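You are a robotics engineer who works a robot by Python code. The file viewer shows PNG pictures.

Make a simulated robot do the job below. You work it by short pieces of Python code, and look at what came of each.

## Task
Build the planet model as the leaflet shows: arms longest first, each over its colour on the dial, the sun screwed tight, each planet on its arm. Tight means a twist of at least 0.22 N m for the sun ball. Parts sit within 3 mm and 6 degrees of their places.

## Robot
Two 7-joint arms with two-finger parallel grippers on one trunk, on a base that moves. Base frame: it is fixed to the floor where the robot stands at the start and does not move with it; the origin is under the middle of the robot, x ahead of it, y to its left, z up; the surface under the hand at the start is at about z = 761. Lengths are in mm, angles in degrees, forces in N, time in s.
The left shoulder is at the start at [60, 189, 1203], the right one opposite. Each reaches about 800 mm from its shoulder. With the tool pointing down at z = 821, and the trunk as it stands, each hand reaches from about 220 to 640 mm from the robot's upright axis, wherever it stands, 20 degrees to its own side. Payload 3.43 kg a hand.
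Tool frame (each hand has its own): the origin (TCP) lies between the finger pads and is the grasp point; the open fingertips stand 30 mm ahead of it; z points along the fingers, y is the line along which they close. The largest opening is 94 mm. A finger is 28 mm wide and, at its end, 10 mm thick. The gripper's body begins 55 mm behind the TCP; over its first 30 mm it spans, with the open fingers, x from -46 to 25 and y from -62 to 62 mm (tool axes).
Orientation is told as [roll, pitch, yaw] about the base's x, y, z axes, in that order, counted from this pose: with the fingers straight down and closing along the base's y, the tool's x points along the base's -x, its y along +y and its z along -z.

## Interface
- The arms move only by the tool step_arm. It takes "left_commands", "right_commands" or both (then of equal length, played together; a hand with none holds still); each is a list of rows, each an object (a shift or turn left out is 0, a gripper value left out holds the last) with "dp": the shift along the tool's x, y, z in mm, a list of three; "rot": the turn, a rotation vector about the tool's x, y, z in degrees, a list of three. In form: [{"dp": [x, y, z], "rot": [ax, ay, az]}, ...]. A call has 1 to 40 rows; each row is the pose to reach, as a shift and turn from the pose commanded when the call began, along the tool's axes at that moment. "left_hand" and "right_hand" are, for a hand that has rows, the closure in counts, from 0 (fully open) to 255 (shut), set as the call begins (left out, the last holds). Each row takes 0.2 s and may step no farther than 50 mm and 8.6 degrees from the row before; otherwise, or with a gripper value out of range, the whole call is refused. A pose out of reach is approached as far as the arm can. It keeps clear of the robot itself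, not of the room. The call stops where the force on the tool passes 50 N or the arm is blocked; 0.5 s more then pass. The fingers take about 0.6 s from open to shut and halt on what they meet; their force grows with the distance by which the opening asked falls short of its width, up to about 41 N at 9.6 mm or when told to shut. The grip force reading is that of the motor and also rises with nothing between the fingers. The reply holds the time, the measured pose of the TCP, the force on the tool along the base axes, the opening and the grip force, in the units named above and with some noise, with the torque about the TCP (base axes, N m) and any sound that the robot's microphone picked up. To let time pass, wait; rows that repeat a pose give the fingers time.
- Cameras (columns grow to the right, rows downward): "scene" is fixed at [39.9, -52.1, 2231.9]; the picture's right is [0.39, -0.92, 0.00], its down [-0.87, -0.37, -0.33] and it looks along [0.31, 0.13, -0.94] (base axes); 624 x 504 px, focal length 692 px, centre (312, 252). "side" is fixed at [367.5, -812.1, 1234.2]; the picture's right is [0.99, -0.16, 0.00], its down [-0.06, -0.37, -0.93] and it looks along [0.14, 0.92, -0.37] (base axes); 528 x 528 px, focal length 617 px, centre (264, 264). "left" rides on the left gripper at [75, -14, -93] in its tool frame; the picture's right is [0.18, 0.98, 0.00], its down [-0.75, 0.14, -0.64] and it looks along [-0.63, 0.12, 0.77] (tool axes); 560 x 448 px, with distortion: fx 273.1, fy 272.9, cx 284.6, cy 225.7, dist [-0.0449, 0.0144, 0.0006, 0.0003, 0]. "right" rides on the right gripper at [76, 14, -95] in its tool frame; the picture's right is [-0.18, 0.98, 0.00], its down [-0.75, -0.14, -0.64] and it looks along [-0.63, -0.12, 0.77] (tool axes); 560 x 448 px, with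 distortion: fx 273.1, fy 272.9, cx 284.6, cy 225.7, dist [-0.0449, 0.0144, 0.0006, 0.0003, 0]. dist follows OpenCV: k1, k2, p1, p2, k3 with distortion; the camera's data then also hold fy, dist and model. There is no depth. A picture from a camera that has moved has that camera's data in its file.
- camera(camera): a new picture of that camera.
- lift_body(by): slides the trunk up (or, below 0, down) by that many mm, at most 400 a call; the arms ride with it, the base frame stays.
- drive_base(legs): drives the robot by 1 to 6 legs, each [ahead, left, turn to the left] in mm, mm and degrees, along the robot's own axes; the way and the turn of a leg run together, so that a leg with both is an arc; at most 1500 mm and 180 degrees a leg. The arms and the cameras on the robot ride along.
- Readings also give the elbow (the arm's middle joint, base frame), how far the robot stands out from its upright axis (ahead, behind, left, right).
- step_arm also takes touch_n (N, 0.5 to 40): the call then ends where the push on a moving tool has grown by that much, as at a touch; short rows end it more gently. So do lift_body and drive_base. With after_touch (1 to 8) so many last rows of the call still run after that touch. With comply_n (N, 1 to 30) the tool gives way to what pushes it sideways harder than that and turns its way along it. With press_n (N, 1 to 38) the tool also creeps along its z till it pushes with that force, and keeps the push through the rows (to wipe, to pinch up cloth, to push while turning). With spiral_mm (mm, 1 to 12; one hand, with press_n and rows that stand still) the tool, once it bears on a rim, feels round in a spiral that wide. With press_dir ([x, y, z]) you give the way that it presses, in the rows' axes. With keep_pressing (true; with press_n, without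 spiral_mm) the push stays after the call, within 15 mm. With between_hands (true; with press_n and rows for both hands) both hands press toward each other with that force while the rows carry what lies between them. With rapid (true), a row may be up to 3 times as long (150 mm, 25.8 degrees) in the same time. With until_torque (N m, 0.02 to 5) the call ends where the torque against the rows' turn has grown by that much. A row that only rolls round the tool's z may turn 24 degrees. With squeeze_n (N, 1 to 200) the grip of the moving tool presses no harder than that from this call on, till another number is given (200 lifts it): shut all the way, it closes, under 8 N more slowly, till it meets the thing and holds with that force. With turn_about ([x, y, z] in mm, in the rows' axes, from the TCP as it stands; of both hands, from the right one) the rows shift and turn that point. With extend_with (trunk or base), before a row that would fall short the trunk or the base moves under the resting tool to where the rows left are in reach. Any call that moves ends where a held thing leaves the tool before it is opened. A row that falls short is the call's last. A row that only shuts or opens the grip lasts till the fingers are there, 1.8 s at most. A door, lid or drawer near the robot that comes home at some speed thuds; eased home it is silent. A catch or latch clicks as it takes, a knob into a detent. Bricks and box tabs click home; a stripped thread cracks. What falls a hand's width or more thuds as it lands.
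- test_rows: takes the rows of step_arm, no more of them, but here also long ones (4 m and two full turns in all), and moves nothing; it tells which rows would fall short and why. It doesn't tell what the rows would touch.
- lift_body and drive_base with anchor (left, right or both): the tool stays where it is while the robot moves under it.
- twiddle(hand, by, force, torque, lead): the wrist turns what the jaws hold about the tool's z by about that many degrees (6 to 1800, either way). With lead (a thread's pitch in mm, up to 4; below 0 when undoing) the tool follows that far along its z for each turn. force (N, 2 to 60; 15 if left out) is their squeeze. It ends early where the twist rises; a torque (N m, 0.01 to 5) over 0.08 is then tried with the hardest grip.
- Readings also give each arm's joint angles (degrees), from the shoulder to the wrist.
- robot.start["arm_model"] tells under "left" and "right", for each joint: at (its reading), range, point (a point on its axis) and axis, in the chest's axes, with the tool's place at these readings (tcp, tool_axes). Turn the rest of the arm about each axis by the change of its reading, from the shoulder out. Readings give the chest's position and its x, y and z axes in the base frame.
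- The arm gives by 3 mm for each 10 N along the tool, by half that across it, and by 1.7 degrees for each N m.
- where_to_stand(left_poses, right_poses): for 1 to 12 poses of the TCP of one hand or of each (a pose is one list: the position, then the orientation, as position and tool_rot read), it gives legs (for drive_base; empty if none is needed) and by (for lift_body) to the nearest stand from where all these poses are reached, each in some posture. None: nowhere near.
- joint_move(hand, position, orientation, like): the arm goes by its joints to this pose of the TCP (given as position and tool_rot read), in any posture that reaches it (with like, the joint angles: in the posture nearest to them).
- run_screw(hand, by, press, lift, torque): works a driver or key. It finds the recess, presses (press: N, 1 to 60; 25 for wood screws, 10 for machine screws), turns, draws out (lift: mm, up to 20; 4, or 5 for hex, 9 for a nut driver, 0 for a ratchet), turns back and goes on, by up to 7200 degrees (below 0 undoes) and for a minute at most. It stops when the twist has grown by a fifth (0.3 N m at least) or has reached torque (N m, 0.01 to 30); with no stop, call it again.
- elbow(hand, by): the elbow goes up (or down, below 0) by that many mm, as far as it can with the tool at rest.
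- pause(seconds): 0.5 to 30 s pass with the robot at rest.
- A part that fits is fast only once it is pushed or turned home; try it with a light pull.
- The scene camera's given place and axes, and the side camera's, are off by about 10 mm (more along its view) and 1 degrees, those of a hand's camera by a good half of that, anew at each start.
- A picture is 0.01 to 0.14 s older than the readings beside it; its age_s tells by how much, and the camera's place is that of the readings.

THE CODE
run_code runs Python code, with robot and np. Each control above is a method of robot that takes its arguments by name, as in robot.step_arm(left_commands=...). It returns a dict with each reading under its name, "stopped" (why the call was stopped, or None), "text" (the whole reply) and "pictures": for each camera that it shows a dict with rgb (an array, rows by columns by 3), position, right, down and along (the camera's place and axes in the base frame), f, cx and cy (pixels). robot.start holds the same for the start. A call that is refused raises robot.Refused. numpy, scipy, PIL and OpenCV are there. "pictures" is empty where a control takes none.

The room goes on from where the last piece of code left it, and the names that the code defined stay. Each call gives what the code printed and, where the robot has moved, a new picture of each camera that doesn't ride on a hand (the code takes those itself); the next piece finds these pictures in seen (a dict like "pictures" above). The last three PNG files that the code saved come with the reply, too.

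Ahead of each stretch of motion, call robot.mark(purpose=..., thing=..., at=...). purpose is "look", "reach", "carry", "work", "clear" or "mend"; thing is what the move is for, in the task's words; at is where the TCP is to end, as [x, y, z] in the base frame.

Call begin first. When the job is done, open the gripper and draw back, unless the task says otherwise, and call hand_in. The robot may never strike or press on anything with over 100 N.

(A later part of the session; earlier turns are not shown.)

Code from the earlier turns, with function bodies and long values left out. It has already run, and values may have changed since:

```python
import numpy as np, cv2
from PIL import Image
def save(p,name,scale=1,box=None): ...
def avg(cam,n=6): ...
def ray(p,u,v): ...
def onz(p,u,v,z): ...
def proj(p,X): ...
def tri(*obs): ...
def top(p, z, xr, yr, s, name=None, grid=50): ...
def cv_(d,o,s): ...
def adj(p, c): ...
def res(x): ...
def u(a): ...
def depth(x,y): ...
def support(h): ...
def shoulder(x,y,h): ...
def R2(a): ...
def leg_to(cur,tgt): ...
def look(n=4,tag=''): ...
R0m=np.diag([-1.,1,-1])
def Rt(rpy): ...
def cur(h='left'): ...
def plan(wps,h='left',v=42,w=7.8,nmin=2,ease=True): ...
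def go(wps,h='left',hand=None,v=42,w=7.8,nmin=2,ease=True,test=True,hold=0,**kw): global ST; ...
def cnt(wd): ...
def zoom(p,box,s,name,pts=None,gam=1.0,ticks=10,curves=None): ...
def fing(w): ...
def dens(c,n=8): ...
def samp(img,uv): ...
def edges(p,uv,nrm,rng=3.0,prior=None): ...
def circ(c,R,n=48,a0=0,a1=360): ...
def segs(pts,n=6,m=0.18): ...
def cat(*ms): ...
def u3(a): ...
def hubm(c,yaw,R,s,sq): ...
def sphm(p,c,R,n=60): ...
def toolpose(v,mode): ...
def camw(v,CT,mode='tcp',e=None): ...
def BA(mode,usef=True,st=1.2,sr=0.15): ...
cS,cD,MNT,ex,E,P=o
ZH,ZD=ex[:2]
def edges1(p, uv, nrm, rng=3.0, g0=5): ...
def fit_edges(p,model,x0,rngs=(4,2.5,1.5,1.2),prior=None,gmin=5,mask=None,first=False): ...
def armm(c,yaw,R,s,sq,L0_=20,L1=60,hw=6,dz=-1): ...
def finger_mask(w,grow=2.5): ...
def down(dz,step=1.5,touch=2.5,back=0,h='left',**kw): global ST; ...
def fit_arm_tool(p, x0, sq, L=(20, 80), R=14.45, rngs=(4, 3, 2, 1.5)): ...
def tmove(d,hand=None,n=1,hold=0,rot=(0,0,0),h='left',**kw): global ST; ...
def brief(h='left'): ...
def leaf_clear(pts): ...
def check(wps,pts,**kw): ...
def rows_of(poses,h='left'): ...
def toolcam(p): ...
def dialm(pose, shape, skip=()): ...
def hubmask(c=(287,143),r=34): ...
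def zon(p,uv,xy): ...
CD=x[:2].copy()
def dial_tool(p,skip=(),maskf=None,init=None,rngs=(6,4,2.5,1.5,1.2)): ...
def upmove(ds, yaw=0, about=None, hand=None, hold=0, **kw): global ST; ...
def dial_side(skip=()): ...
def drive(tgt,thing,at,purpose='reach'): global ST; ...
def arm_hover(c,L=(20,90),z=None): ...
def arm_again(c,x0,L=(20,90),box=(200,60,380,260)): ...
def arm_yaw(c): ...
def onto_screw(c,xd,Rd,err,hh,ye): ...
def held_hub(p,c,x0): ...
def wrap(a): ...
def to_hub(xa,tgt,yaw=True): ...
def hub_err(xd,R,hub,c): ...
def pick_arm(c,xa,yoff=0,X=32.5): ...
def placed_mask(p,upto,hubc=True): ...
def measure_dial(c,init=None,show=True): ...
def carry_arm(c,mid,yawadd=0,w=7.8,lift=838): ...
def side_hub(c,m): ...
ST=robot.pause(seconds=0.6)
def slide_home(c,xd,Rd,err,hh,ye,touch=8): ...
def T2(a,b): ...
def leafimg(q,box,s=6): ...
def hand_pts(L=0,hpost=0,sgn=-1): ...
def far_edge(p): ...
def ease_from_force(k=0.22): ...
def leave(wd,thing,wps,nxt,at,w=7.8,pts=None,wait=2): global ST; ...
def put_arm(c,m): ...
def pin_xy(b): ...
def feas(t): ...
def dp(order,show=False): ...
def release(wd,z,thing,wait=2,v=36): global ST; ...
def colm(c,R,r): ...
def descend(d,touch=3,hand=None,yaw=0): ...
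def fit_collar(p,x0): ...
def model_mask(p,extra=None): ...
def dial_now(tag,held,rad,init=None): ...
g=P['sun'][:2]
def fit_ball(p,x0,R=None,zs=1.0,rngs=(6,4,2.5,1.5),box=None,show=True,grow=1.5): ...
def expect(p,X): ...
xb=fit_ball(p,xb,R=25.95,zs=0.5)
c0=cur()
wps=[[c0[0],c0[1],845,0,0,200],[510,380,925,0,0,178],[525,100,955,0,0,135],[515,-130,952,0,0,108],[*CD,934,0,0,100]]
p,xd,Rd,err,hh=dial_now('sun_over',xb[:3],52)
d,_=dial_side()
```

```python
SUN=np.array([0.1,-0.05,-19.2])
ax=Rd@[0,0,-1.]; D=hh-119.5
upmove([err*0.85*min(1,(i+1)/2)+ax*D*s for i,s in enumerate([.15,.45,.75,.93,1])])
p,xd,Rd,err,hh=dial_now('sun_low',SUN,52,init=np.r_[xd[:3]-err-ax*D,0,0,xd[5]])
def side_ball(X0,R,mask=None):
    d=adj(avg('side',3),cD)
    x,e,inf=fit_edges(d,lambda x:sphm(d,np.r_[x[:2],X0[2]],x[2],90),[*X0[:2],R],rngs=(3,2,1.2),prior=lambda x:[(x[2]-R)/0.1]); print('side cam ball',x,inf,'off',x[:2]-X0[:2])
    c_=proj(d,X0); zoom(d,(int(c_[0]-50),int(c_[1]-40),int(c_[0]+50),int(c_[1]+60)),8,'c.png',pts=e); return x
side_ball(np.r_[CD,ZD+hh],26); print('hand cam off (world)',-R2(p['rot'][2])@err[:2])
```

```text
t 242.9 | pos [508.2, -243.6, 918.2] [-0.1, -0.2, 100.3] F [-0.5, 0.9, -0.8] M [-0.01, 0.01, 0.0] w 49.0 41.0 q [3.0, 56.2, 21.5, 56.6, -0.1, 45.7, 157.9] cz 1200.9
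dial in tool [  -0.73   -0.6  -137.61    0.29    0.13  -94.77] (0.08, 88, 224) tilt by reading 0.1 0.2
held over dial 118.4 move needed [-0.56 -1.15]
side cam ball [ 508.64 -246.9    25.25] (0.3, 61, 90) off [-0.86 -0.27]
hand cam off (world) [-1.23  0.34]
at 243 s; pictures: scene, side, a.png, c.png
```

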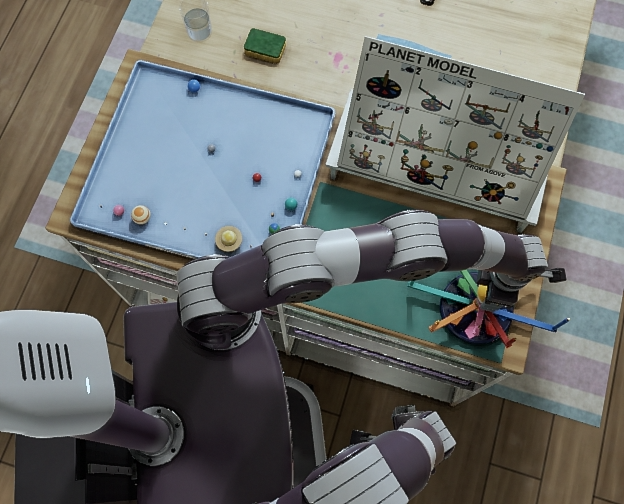

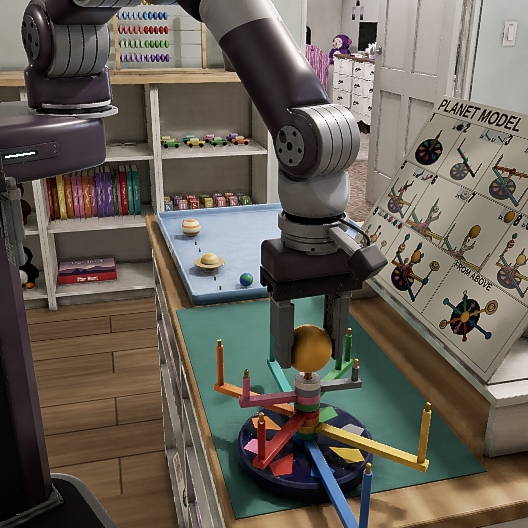

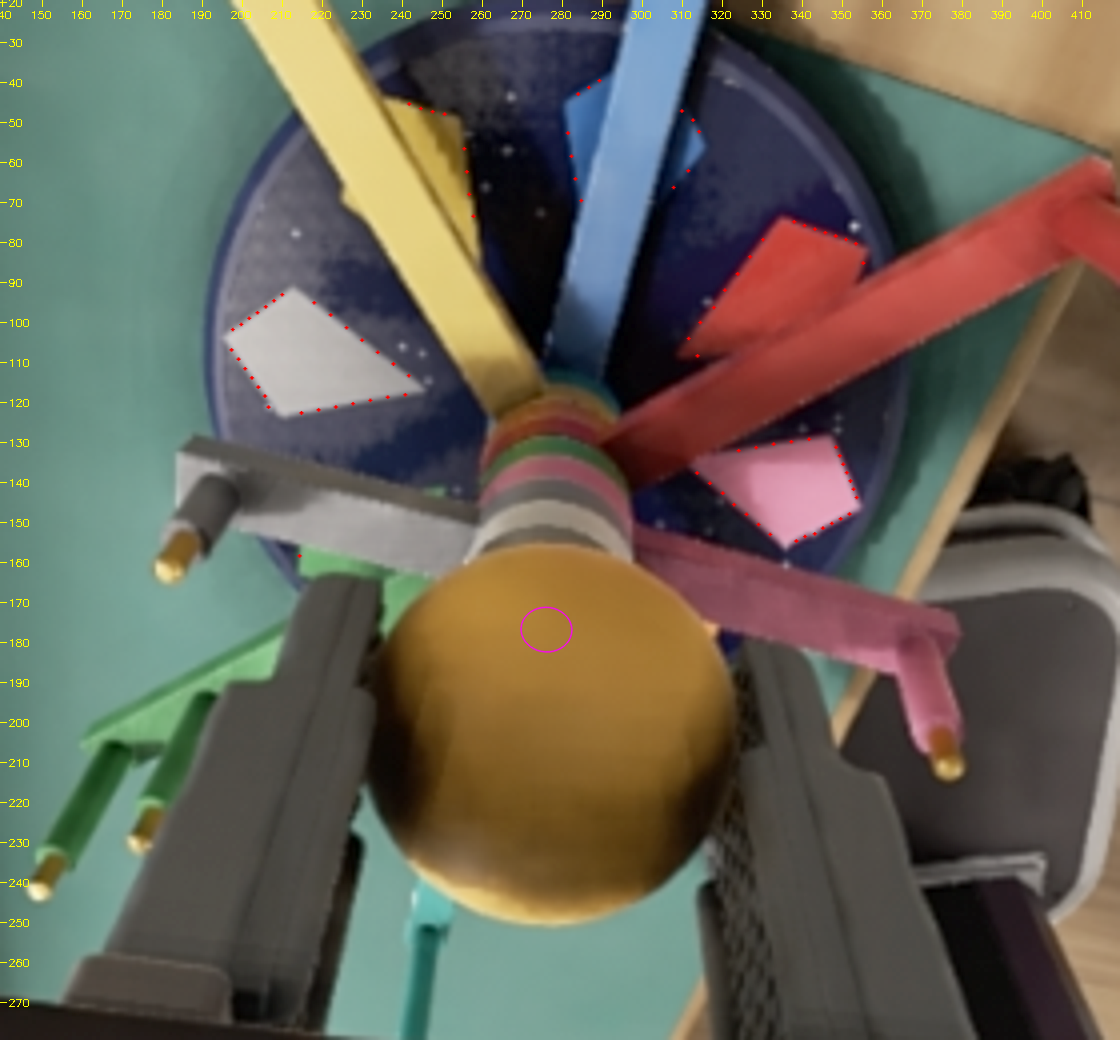

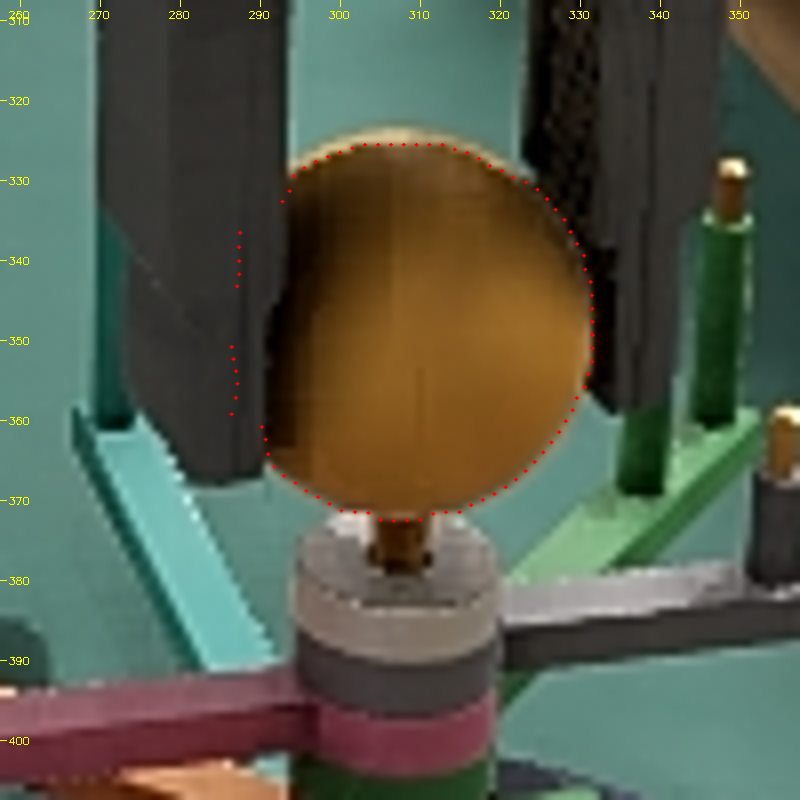

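```python
robot.mark(purpose='work',thing='sun',at=[float(CD[0]),float(CD[1]),907.])
ax=Rd@[0,0,-1.]; err=np.array([-0.3,-0.9,0]); z0=cur()[2]
upmove([err+ax*d for d in [0.7,1.8,3,4,5,6,7,8,9,10,11,12]],touch_n=4)
p,xd,Rd,err,hh=dial_now('sun_touch',SUN,52,init=np.r_[xd[:3]-err-ax*(z0-cur()[2]),0,0,xd[5]])
fit_ball(p,SUN,R=25.95,zs=0.5,show=False)
side_ball(np.r_[CD,ZD+hh],26);
```

```text
t 245.7 | pos [509.5, -244.7, 907.8] [-0.2, -0.3, 100.3] F [1.5, 0.2, 1.0] M [0.03, -0.09, 0.0] w 49.0 40.8 q [2.9, 57.8, 21.5, 55.7, -0.4, 45.0, 158.0] cz 1200.9
  >> ["stopped in row 11 (left hand): the force on the tool changed by as much as was asked; the commanded pose now lies on the row's line, as far along as the tool got"]
dial in tool [  -0.28    0.63 -127.22    0.46    0.15  -94.9 ] (0.07, 88, 224) tilt by reading 0.2 0.3
held over dial 108.0 move needed [-0.11 -0.18]
ball [  0.14   0.19 -19.24  25.95] (0.28, 38, 90)
side cam ball [ 509.3  -247.13   25.37] (0.21, 63, 90) off [-0.19 -0.51]
at 246 s; pictures: scene, side, a.png, c.png
```

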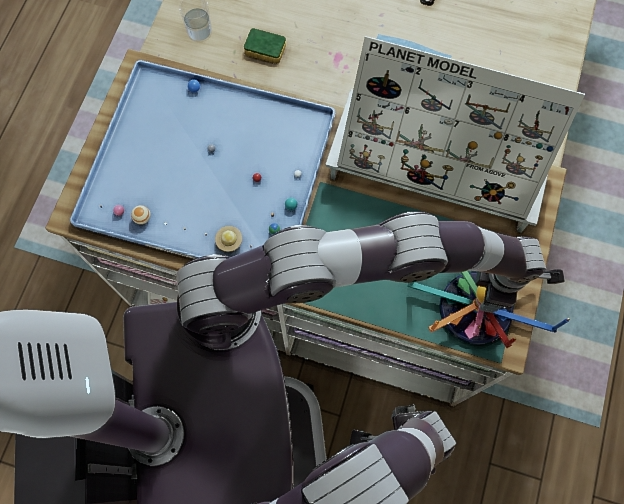

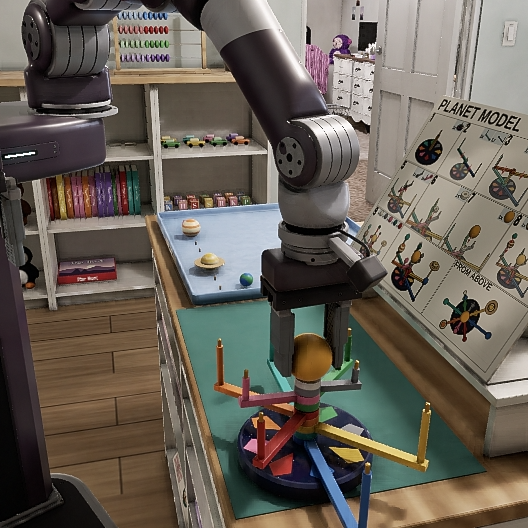

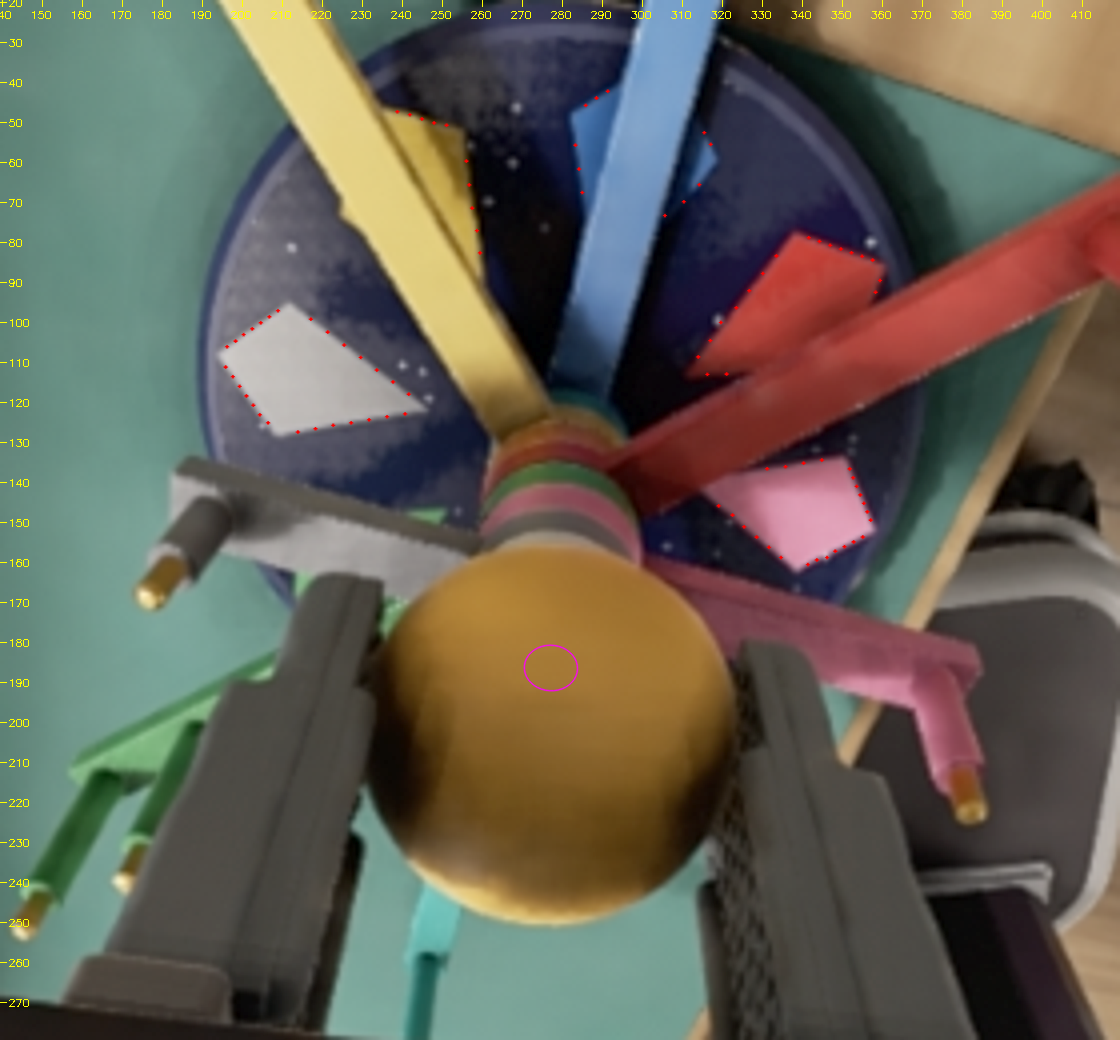

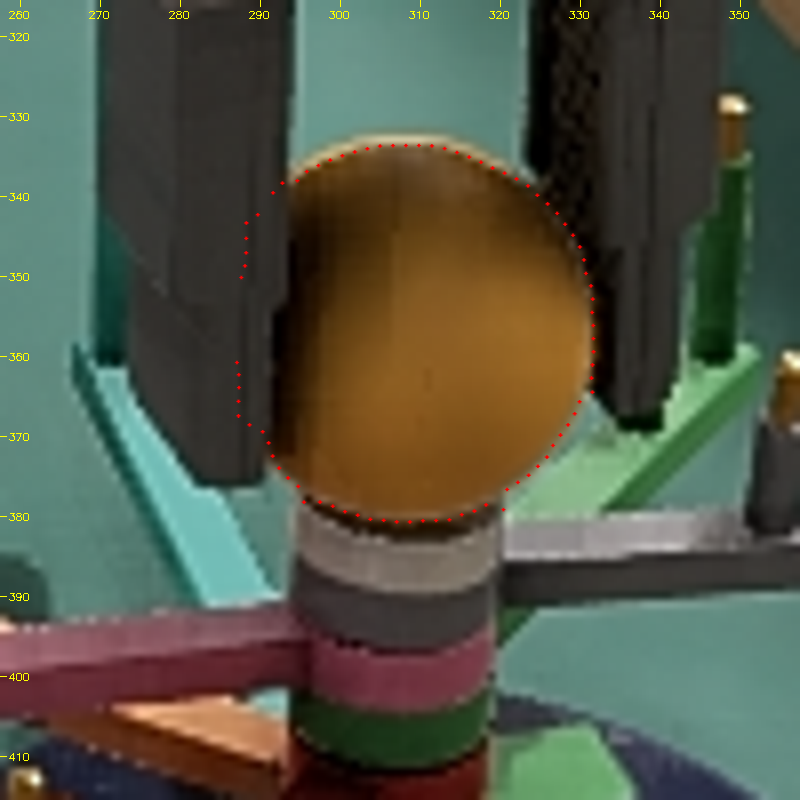

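```python
def roll(angles,**kw):
    global ST
    ST=robot.step_arm(left_commands=[{'rot':[0.,0.,float(a)]} for a in angles],**kw); brief(); return ST
roll([6,18]+list(np.arange(38,299,20))+[308,312],press_n=3,until_torque=0.12)
p,xd,Rd,err,hh=dial_now('sun_turn1',SUN,52)
fit_ball(p,SUN,R=25.95,zs=0.5,show=False)
side_ball(np.r_[CD,ZD+hh],26); dial_side();
```

```text
t 249.7 | pos [508.4, -244.5, 906.9] [-0.1, 0.1, 148.2] F [1.6, -3.2, 2.6] M [-0.02, -0.01, 0.04] w 49.0 41.1 q [3.0, 58.0, 21.3, 55.8, -0.2, 44.8, -154.2] cz 1200.9
dial in tool [   0.01    0.71 -126.18    0.18   -0.11 -142.9 ] (0.1, 84, 224) tilt by reading 0.1 -0.1
held over dial 107.0 move needed [-0.29  0.42]
ball [  0.01   0.03 -19.56  25.95] (0.24, 41, 90)
side cam ball [ 506.33 -246.6    28.47] (0.35, 43, 90) off [-3.17  0.02]
dial by side cam [ 509.3  -246.46    5.43] (0.14, 164, 224)
at 250 s; pictures: scene, side, a.png, c.png
```

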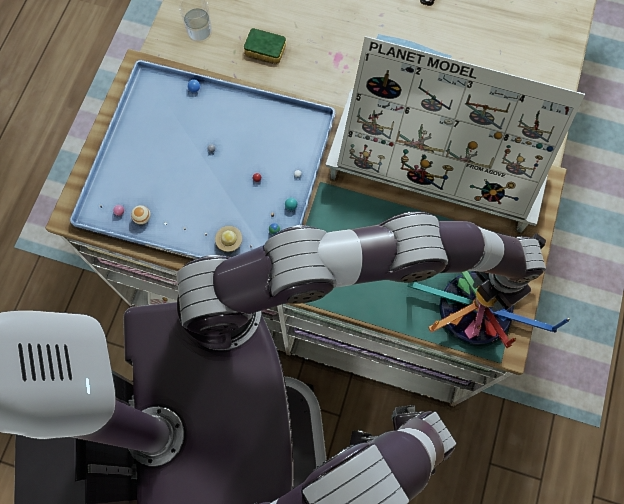

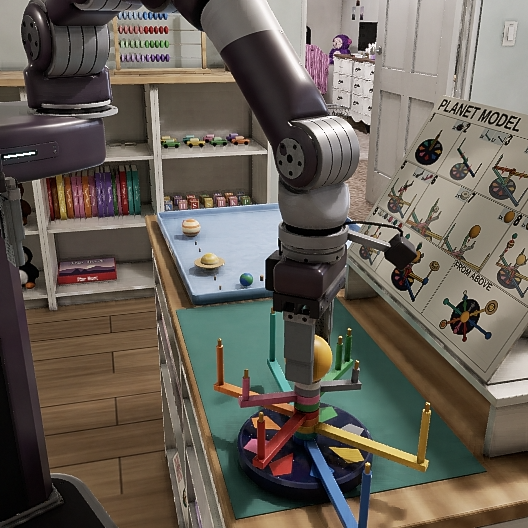

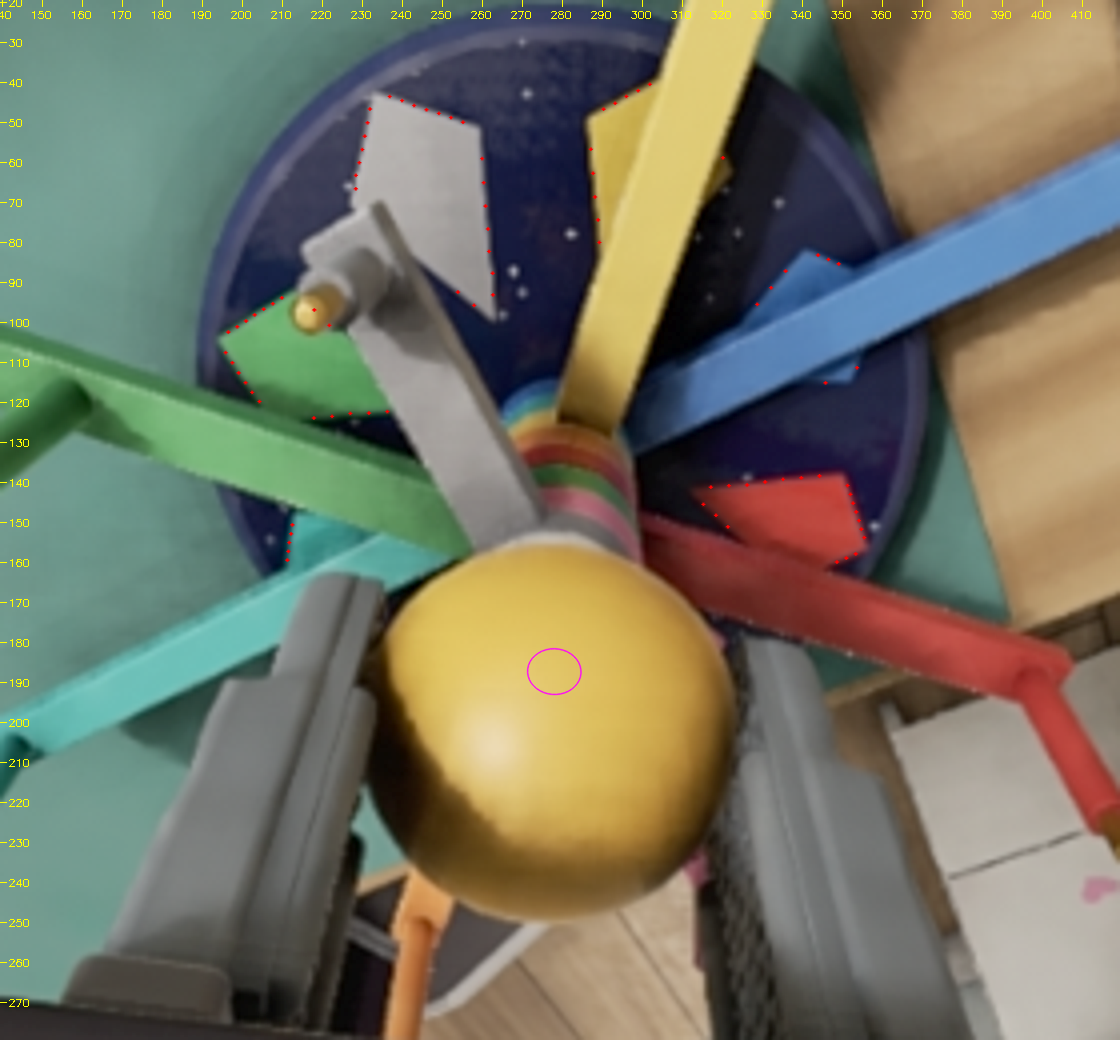

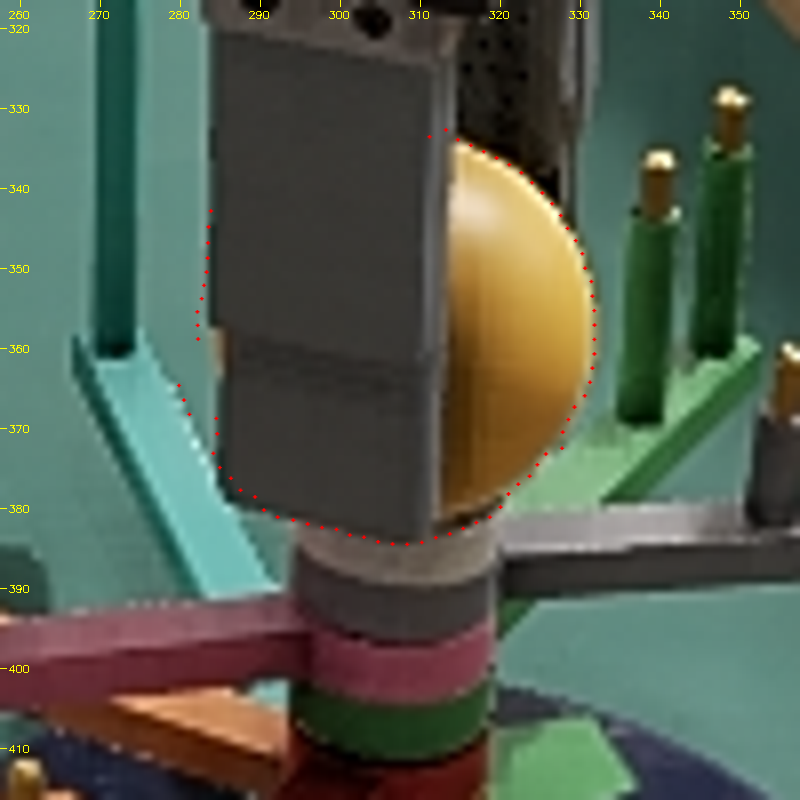

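```python
def wind_back(a=316):
    global ST
    sh_=R0m@ease_from_force(0.1); sh_[2]=-max(0,ST['left_force'][2])*0.3
    an=[0,8]+list(np.arange(30,a-8,23.5))+[a-6,a]
    ST=robot.step_arm(left_commands=[{'dp':[float(v) for v in sh_],'rot':[0.,0.,-float(x)]} for x in an],left_hand=cnt(60)); brief()
def stroke(a=316,step=20,tq=0.1):
    roll([0,0,6,18]+list(np.arange(18+step,a-9,step))+[a-4,a],left_hand=255,press_n=3,until_torque=tq)
def sun_state(tag):
    p,xd,Rd,err,hh=dial_now(tag,SUN,52); xb=fit_ball(p,SUN,R=25.95,zs=1,show=False); print('sun centre over dial %.2f'%(xb[2]-xd[2])); d,x=dial_side(); zoom(d,(200,290,440,528),4,'c.png')
wind_back(); stroke(); sun_state('sun_turn2')
```

```text
t 253.4 | pos [508.4, -244.7, 907.1] [0.2, -0.1, 104.0] F [0.2, 0.3, 0.6] M [0.01, 0.03, 0.01] w 59.8 0.0 q [3.1, 58.3, 20.9, 55.7, 0.0, 45.2, 161.5] cz 1200.9
t 258.6 | pos [509.0, -244.3, 905.1] [0.1, 0.0, 147.8] F [0.5, 0.4, 3.2] M [0.01, 0.0, 0.03] w 49.6 41.1 q [3.1, 58.2, 21.0, 56.1, 0.0, 44.4, -154.8] cz 1200.9
dial in tool [   0.41    0.12 -124.98   -0.06   -0.01 -142.78] (0.07, 78, 224) tilt by reading -0.1 0.0
held over dial 105.8 move needed [0.28 0.29]
ball [  0.17   0.02 -19.47  25.95] (0.16, 45, 90)
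sun centre over dial 105.52
dial by side cam [ 509.3  -246.46    5.42] (0.14, 161, 224)
at 259 s; pictures: scene, side, a.png, c.png
```

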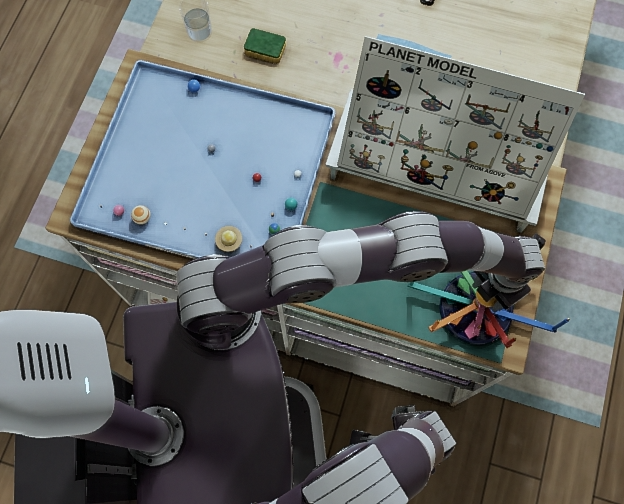

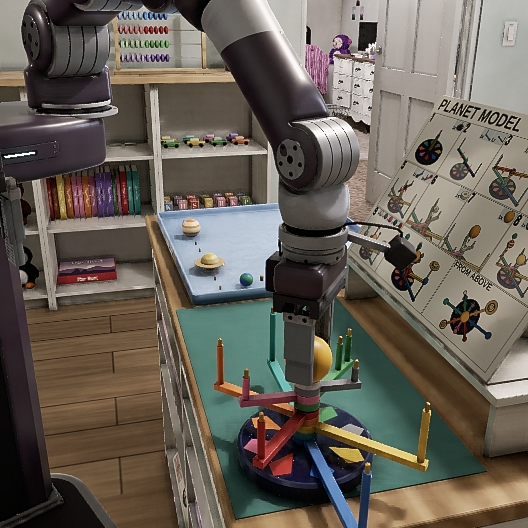

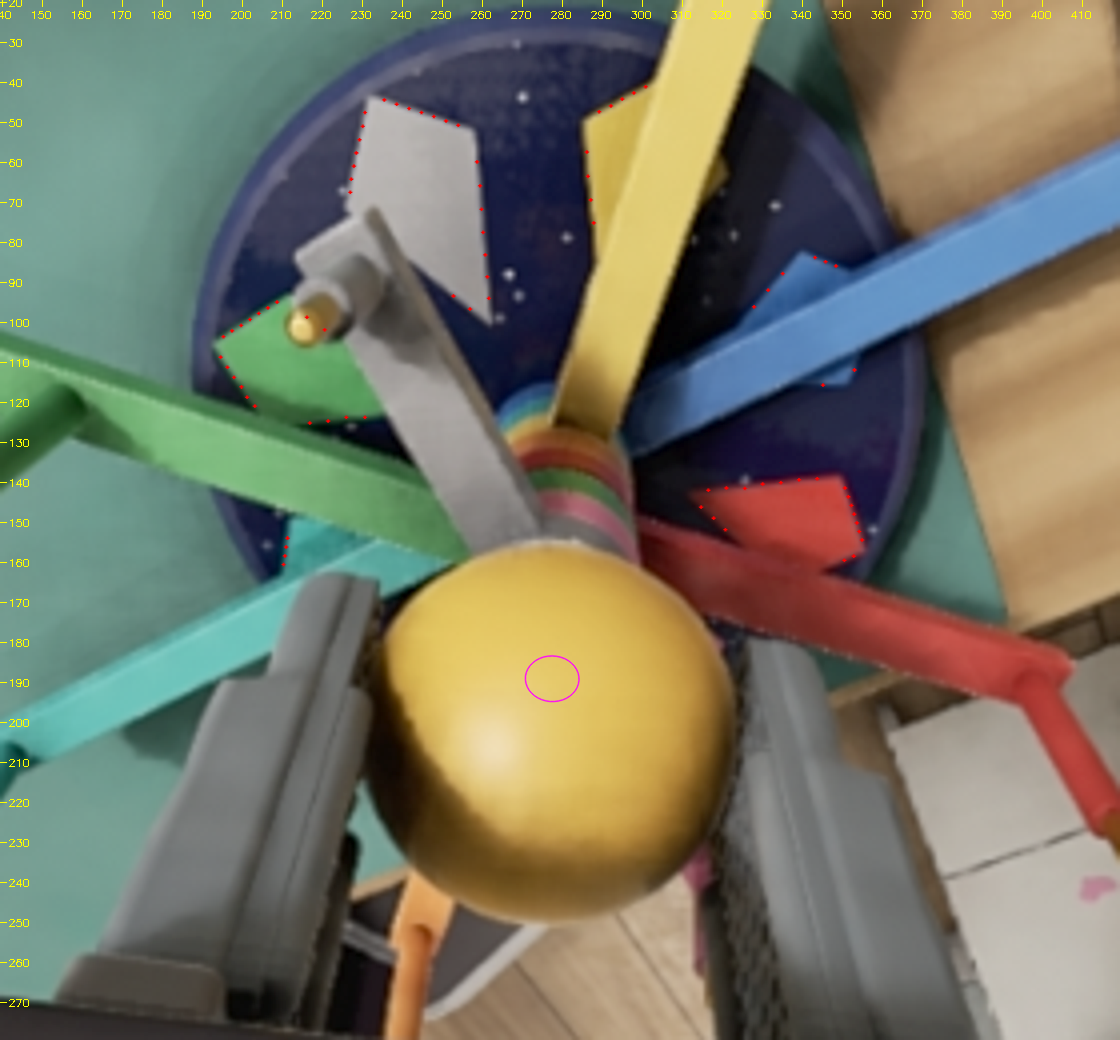

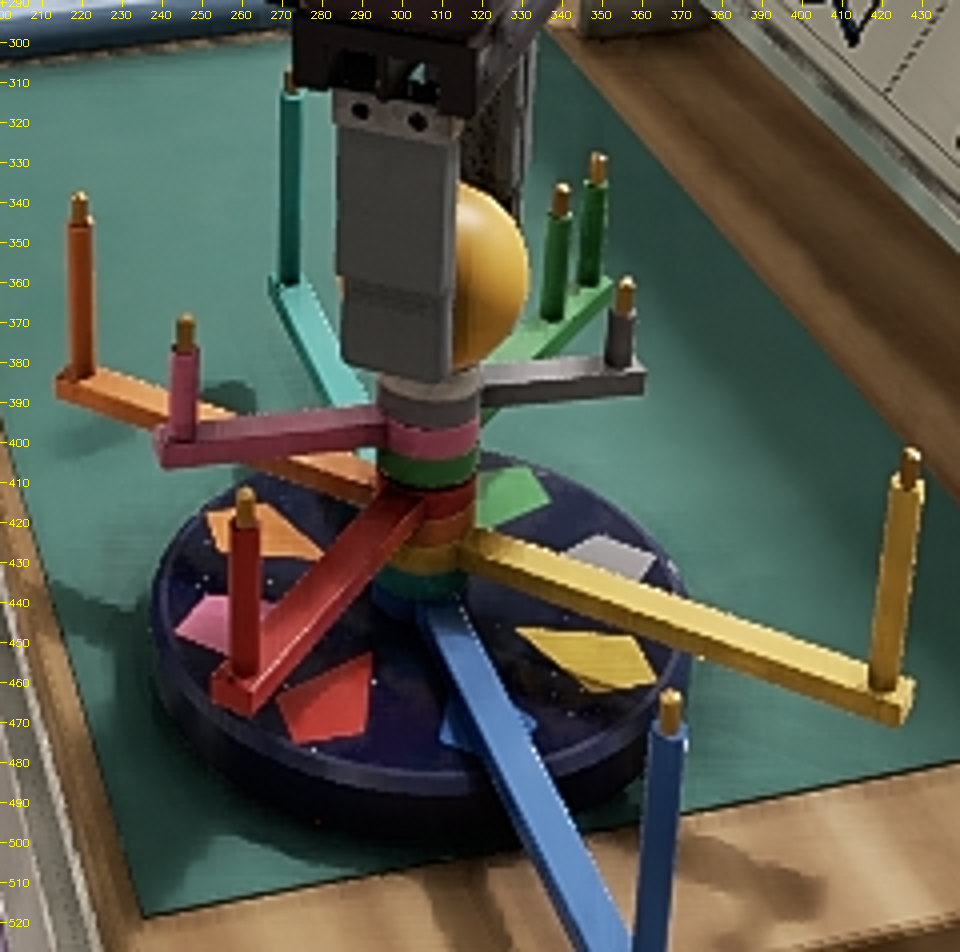

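```python
wind_back(); stroke(step=15,tq=0.09); sun_state('sun_turn3')
```

```text
t 262.0 | pos [507.8, -245.8, 904.9] [0.1, -0.3, 104.1] F [0.2, -0.2, -0.4] M [-0.01, 0.02, 0.0] w 60.0 0.0 q [3.1, 58.6, 20.7, 55.9, 0.0, 44.9, 161.5] cz 1200.9
t 268.2 | pos [507.8, -245.0, 903.2] [0.1, 0.0, 148.1] F [-1.9, -1.4, 3.2] M [-0.01, -0.01, 0.03] w 48.8 40.3 q [3.1, 58.6, 20.8, 56.2, 0.1, 44.2, -154.7] cz 1200.8
dial in tool [  -0.09    0.12 -122.83   -0.04   -0.   -142.8 ] (0.09, 78, 224) tilt by reading -0.1 0.0
held over dial 103.6 move needed [-0.19  0.25]
ball [ -0.23   0.04 -18.42  25.95] (0.17, 46, 90)
sun centre over dial 104.41
dial by side cam [ 509.32 -246.46    5.4 ] (0.14, 161, 224)
at 268 s; pictures: scene, side, a.png, c.png
```

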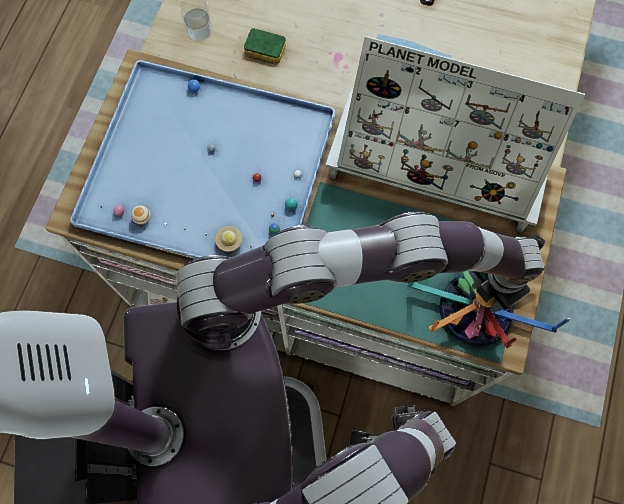

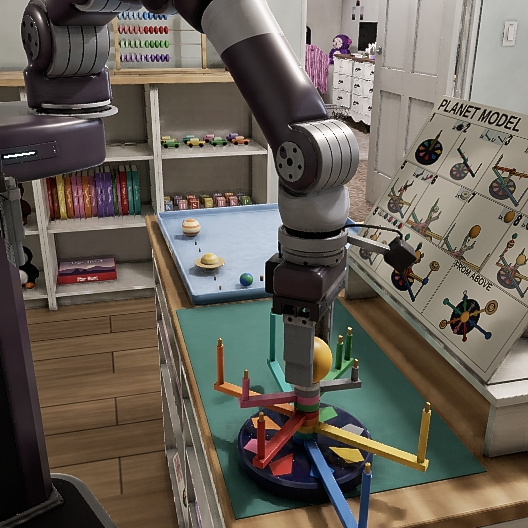

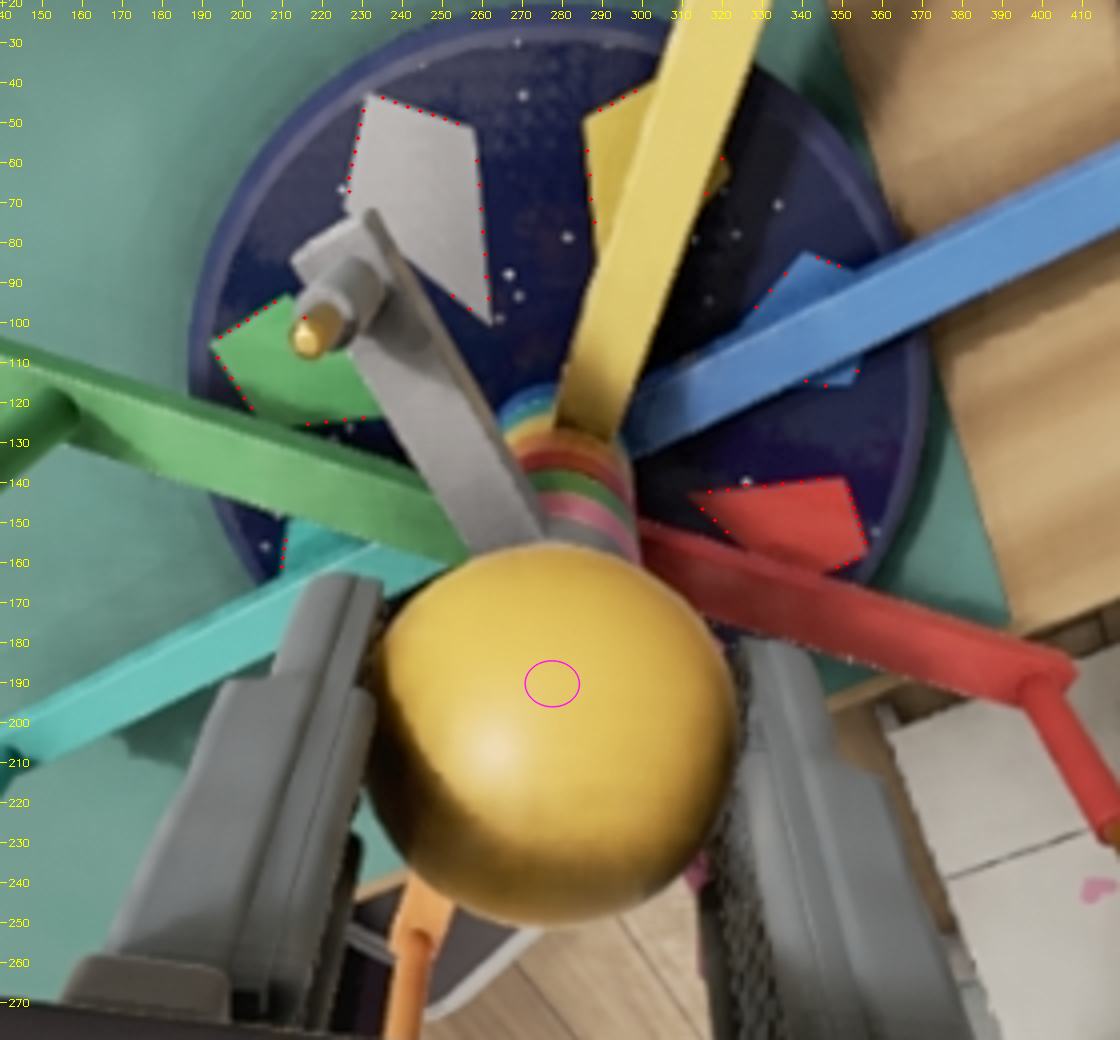

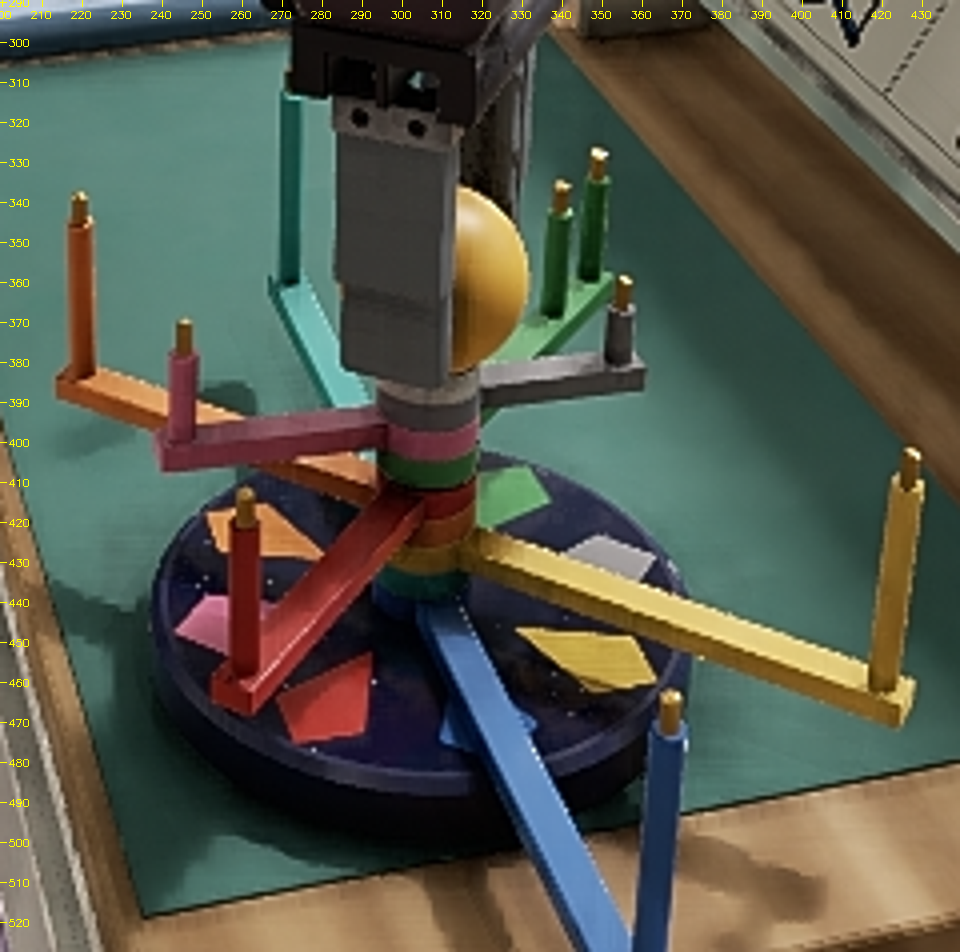

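```python
wind_back()
roll([0,0,0,4]+list(np.arange(12,293,8)),left_hand=255,press_n=12,until_torque=0.1); sun_state('sun_turn4')
```

```text
t 271.8 | pos [508.1, -245.1, 902.8] [-0.1, -0.2, 104.4] F [0.3, -1.0, 0.1] M [0.04, -0.02, 0.02] w 59.9 0.1 q [3.0, 58.9, 20.6, 56.0, -0.3, 44.6, 162.0] cz 1200.8
t 280.8 | pos [508.4, -244.9, 902.0] [-0.1, 0.0, 172.3] F [-0.4, 3.7, 11.6] M [0.08, 0.04, 0.05] w 49.7 40.5 q [3.0, 59.6, 20.3, 55.5, -0.2, 44.7, -130.1] cz 1201.8
dial in tool [  -0.02    0.53 -121.2     0.14   -0.04 -167.02] (0.11, 79, 224) tilt by reading 0.1 0.0
held over dial 102.0 move needed [-0.19  0.33]
ball [ -0.22   0.05 -17.41  25.95] (0.21, 53, 90)
sun centre over dial 103.79
dial by side cam [ 509.34 -246.52    5.43] (0.13, 163, 224)
at 281 s; pictures: scene, side, a.png, c.png
```

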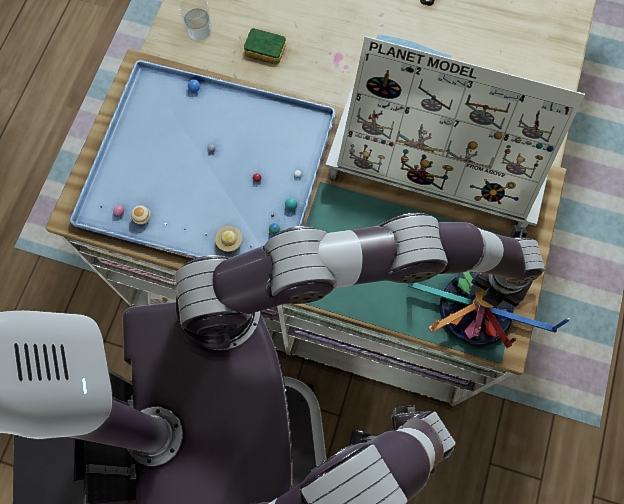

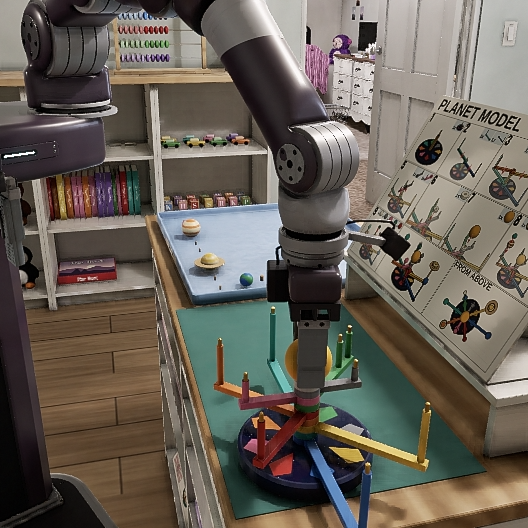

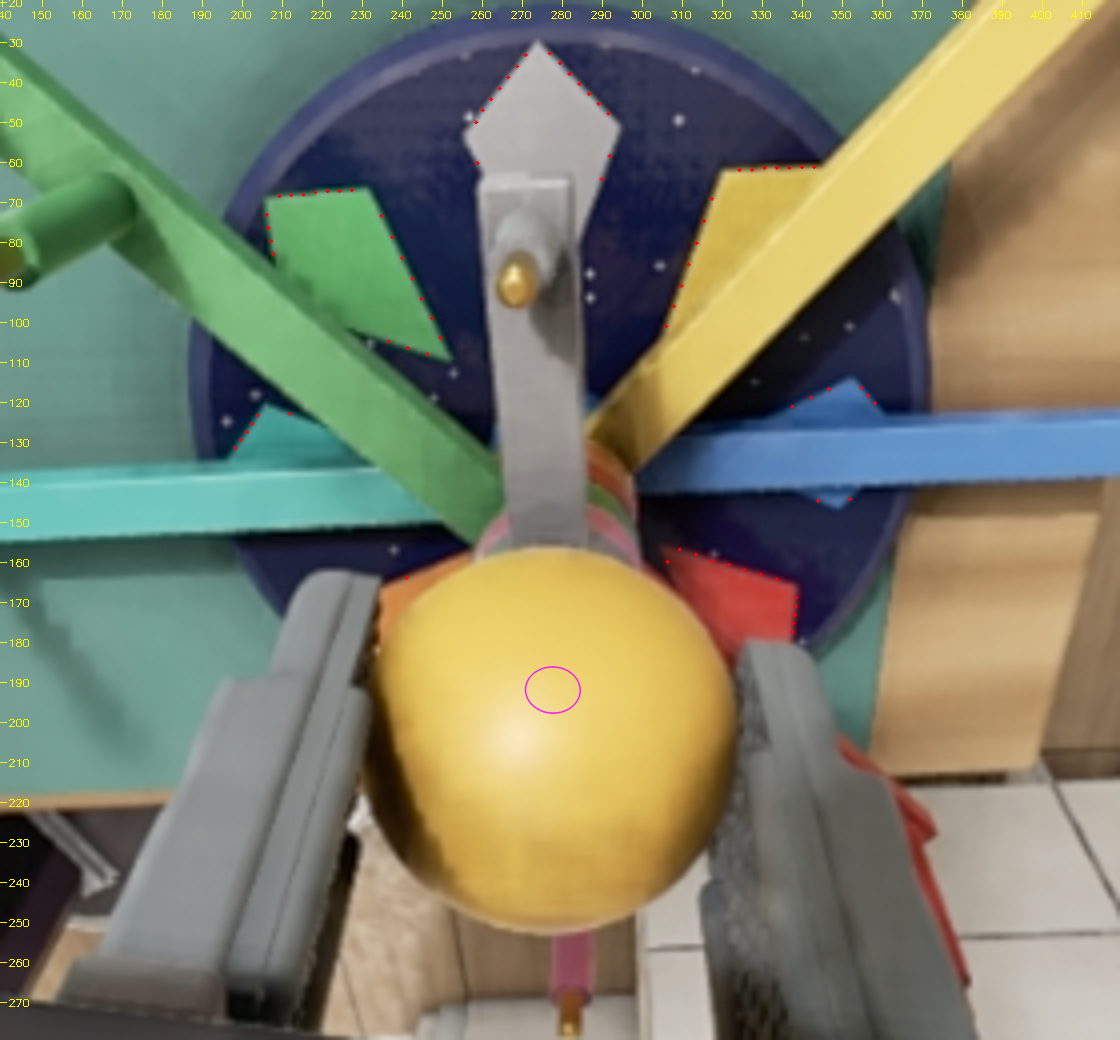

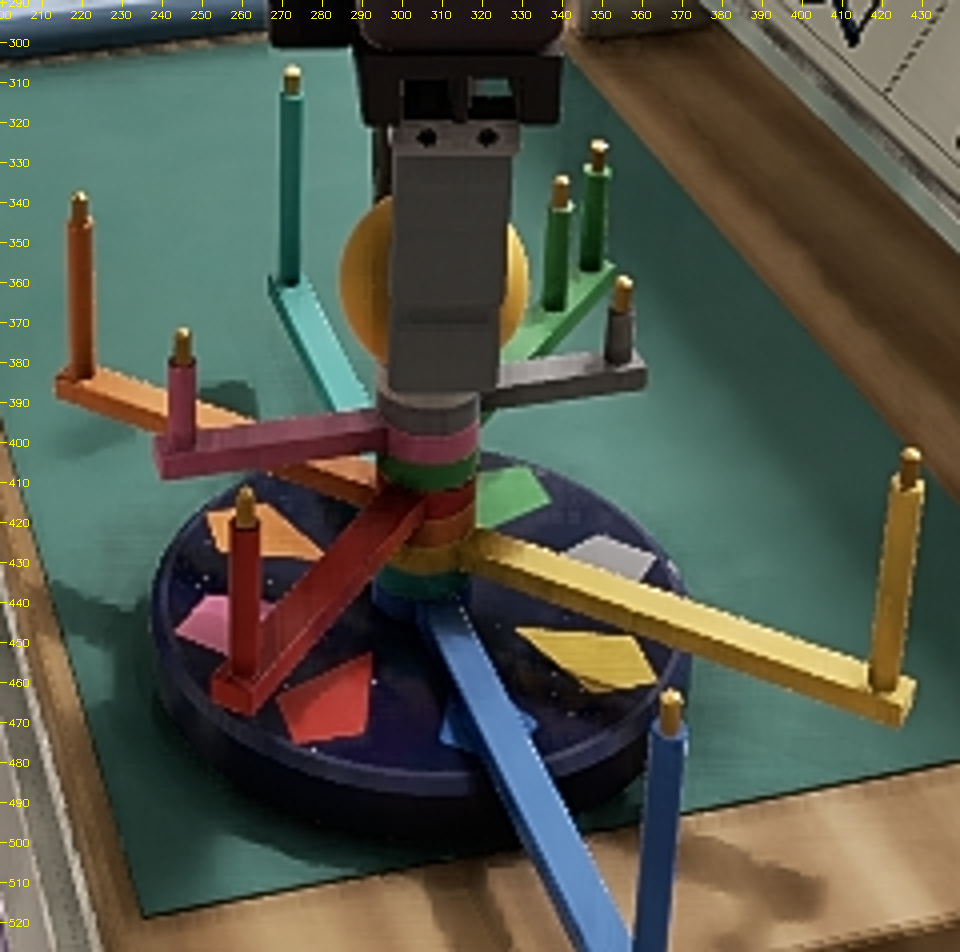

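```python
wind_back(290)
roll([0,0,0,4]+list(np.arange(11,257,7)),left_hand=255,press_n=12,until_torque=0.1); sun_state('sun_turn5')
```

```text
t 284.1 | pos [509.7, -245.3, 900.8] [0.1, -0.2, 102.3] F [0.0, -0.1, 0.2] M [0.0, 0.02, -0.01] w 60.6 0.0 q [3.1, 59.4, 20.6, 55.7, 0.0, 44.4, 159.7] cz 1202.0
t 292.0 | pos [508.6, -244.9, 898.8] [0.0, 0.0, -99.6] F [-3.4, 2.2, 3.0] M [-0.02, -0.08, -0.09] w 49.3 41.0 q [3.1, 59.5, 20.6, 55.6, 0.0, 44.1, -42.3] cz 1200.9
  >> ['stopped in row 33 (left hand): the torque grew by the amount asked; the commanded pose is now the measured one']
dial in tool [  -0.1     0.11 -118.16    0.02   -0.07  104.87] (0.08, 95, 224) tilt by reading -0.0 0.0
held over dial 99.0 move needed [-0.33  0.13]
ball [  0.61   0.07 -16.91  25.95] (0.29, 44, 90)
sun centre over dial 101.25
dial by side cam [ 509.37 -246.57    5.44] (0.14, 166, 224)
at 292 s; pictures: scene, side, a.png, c.png
```

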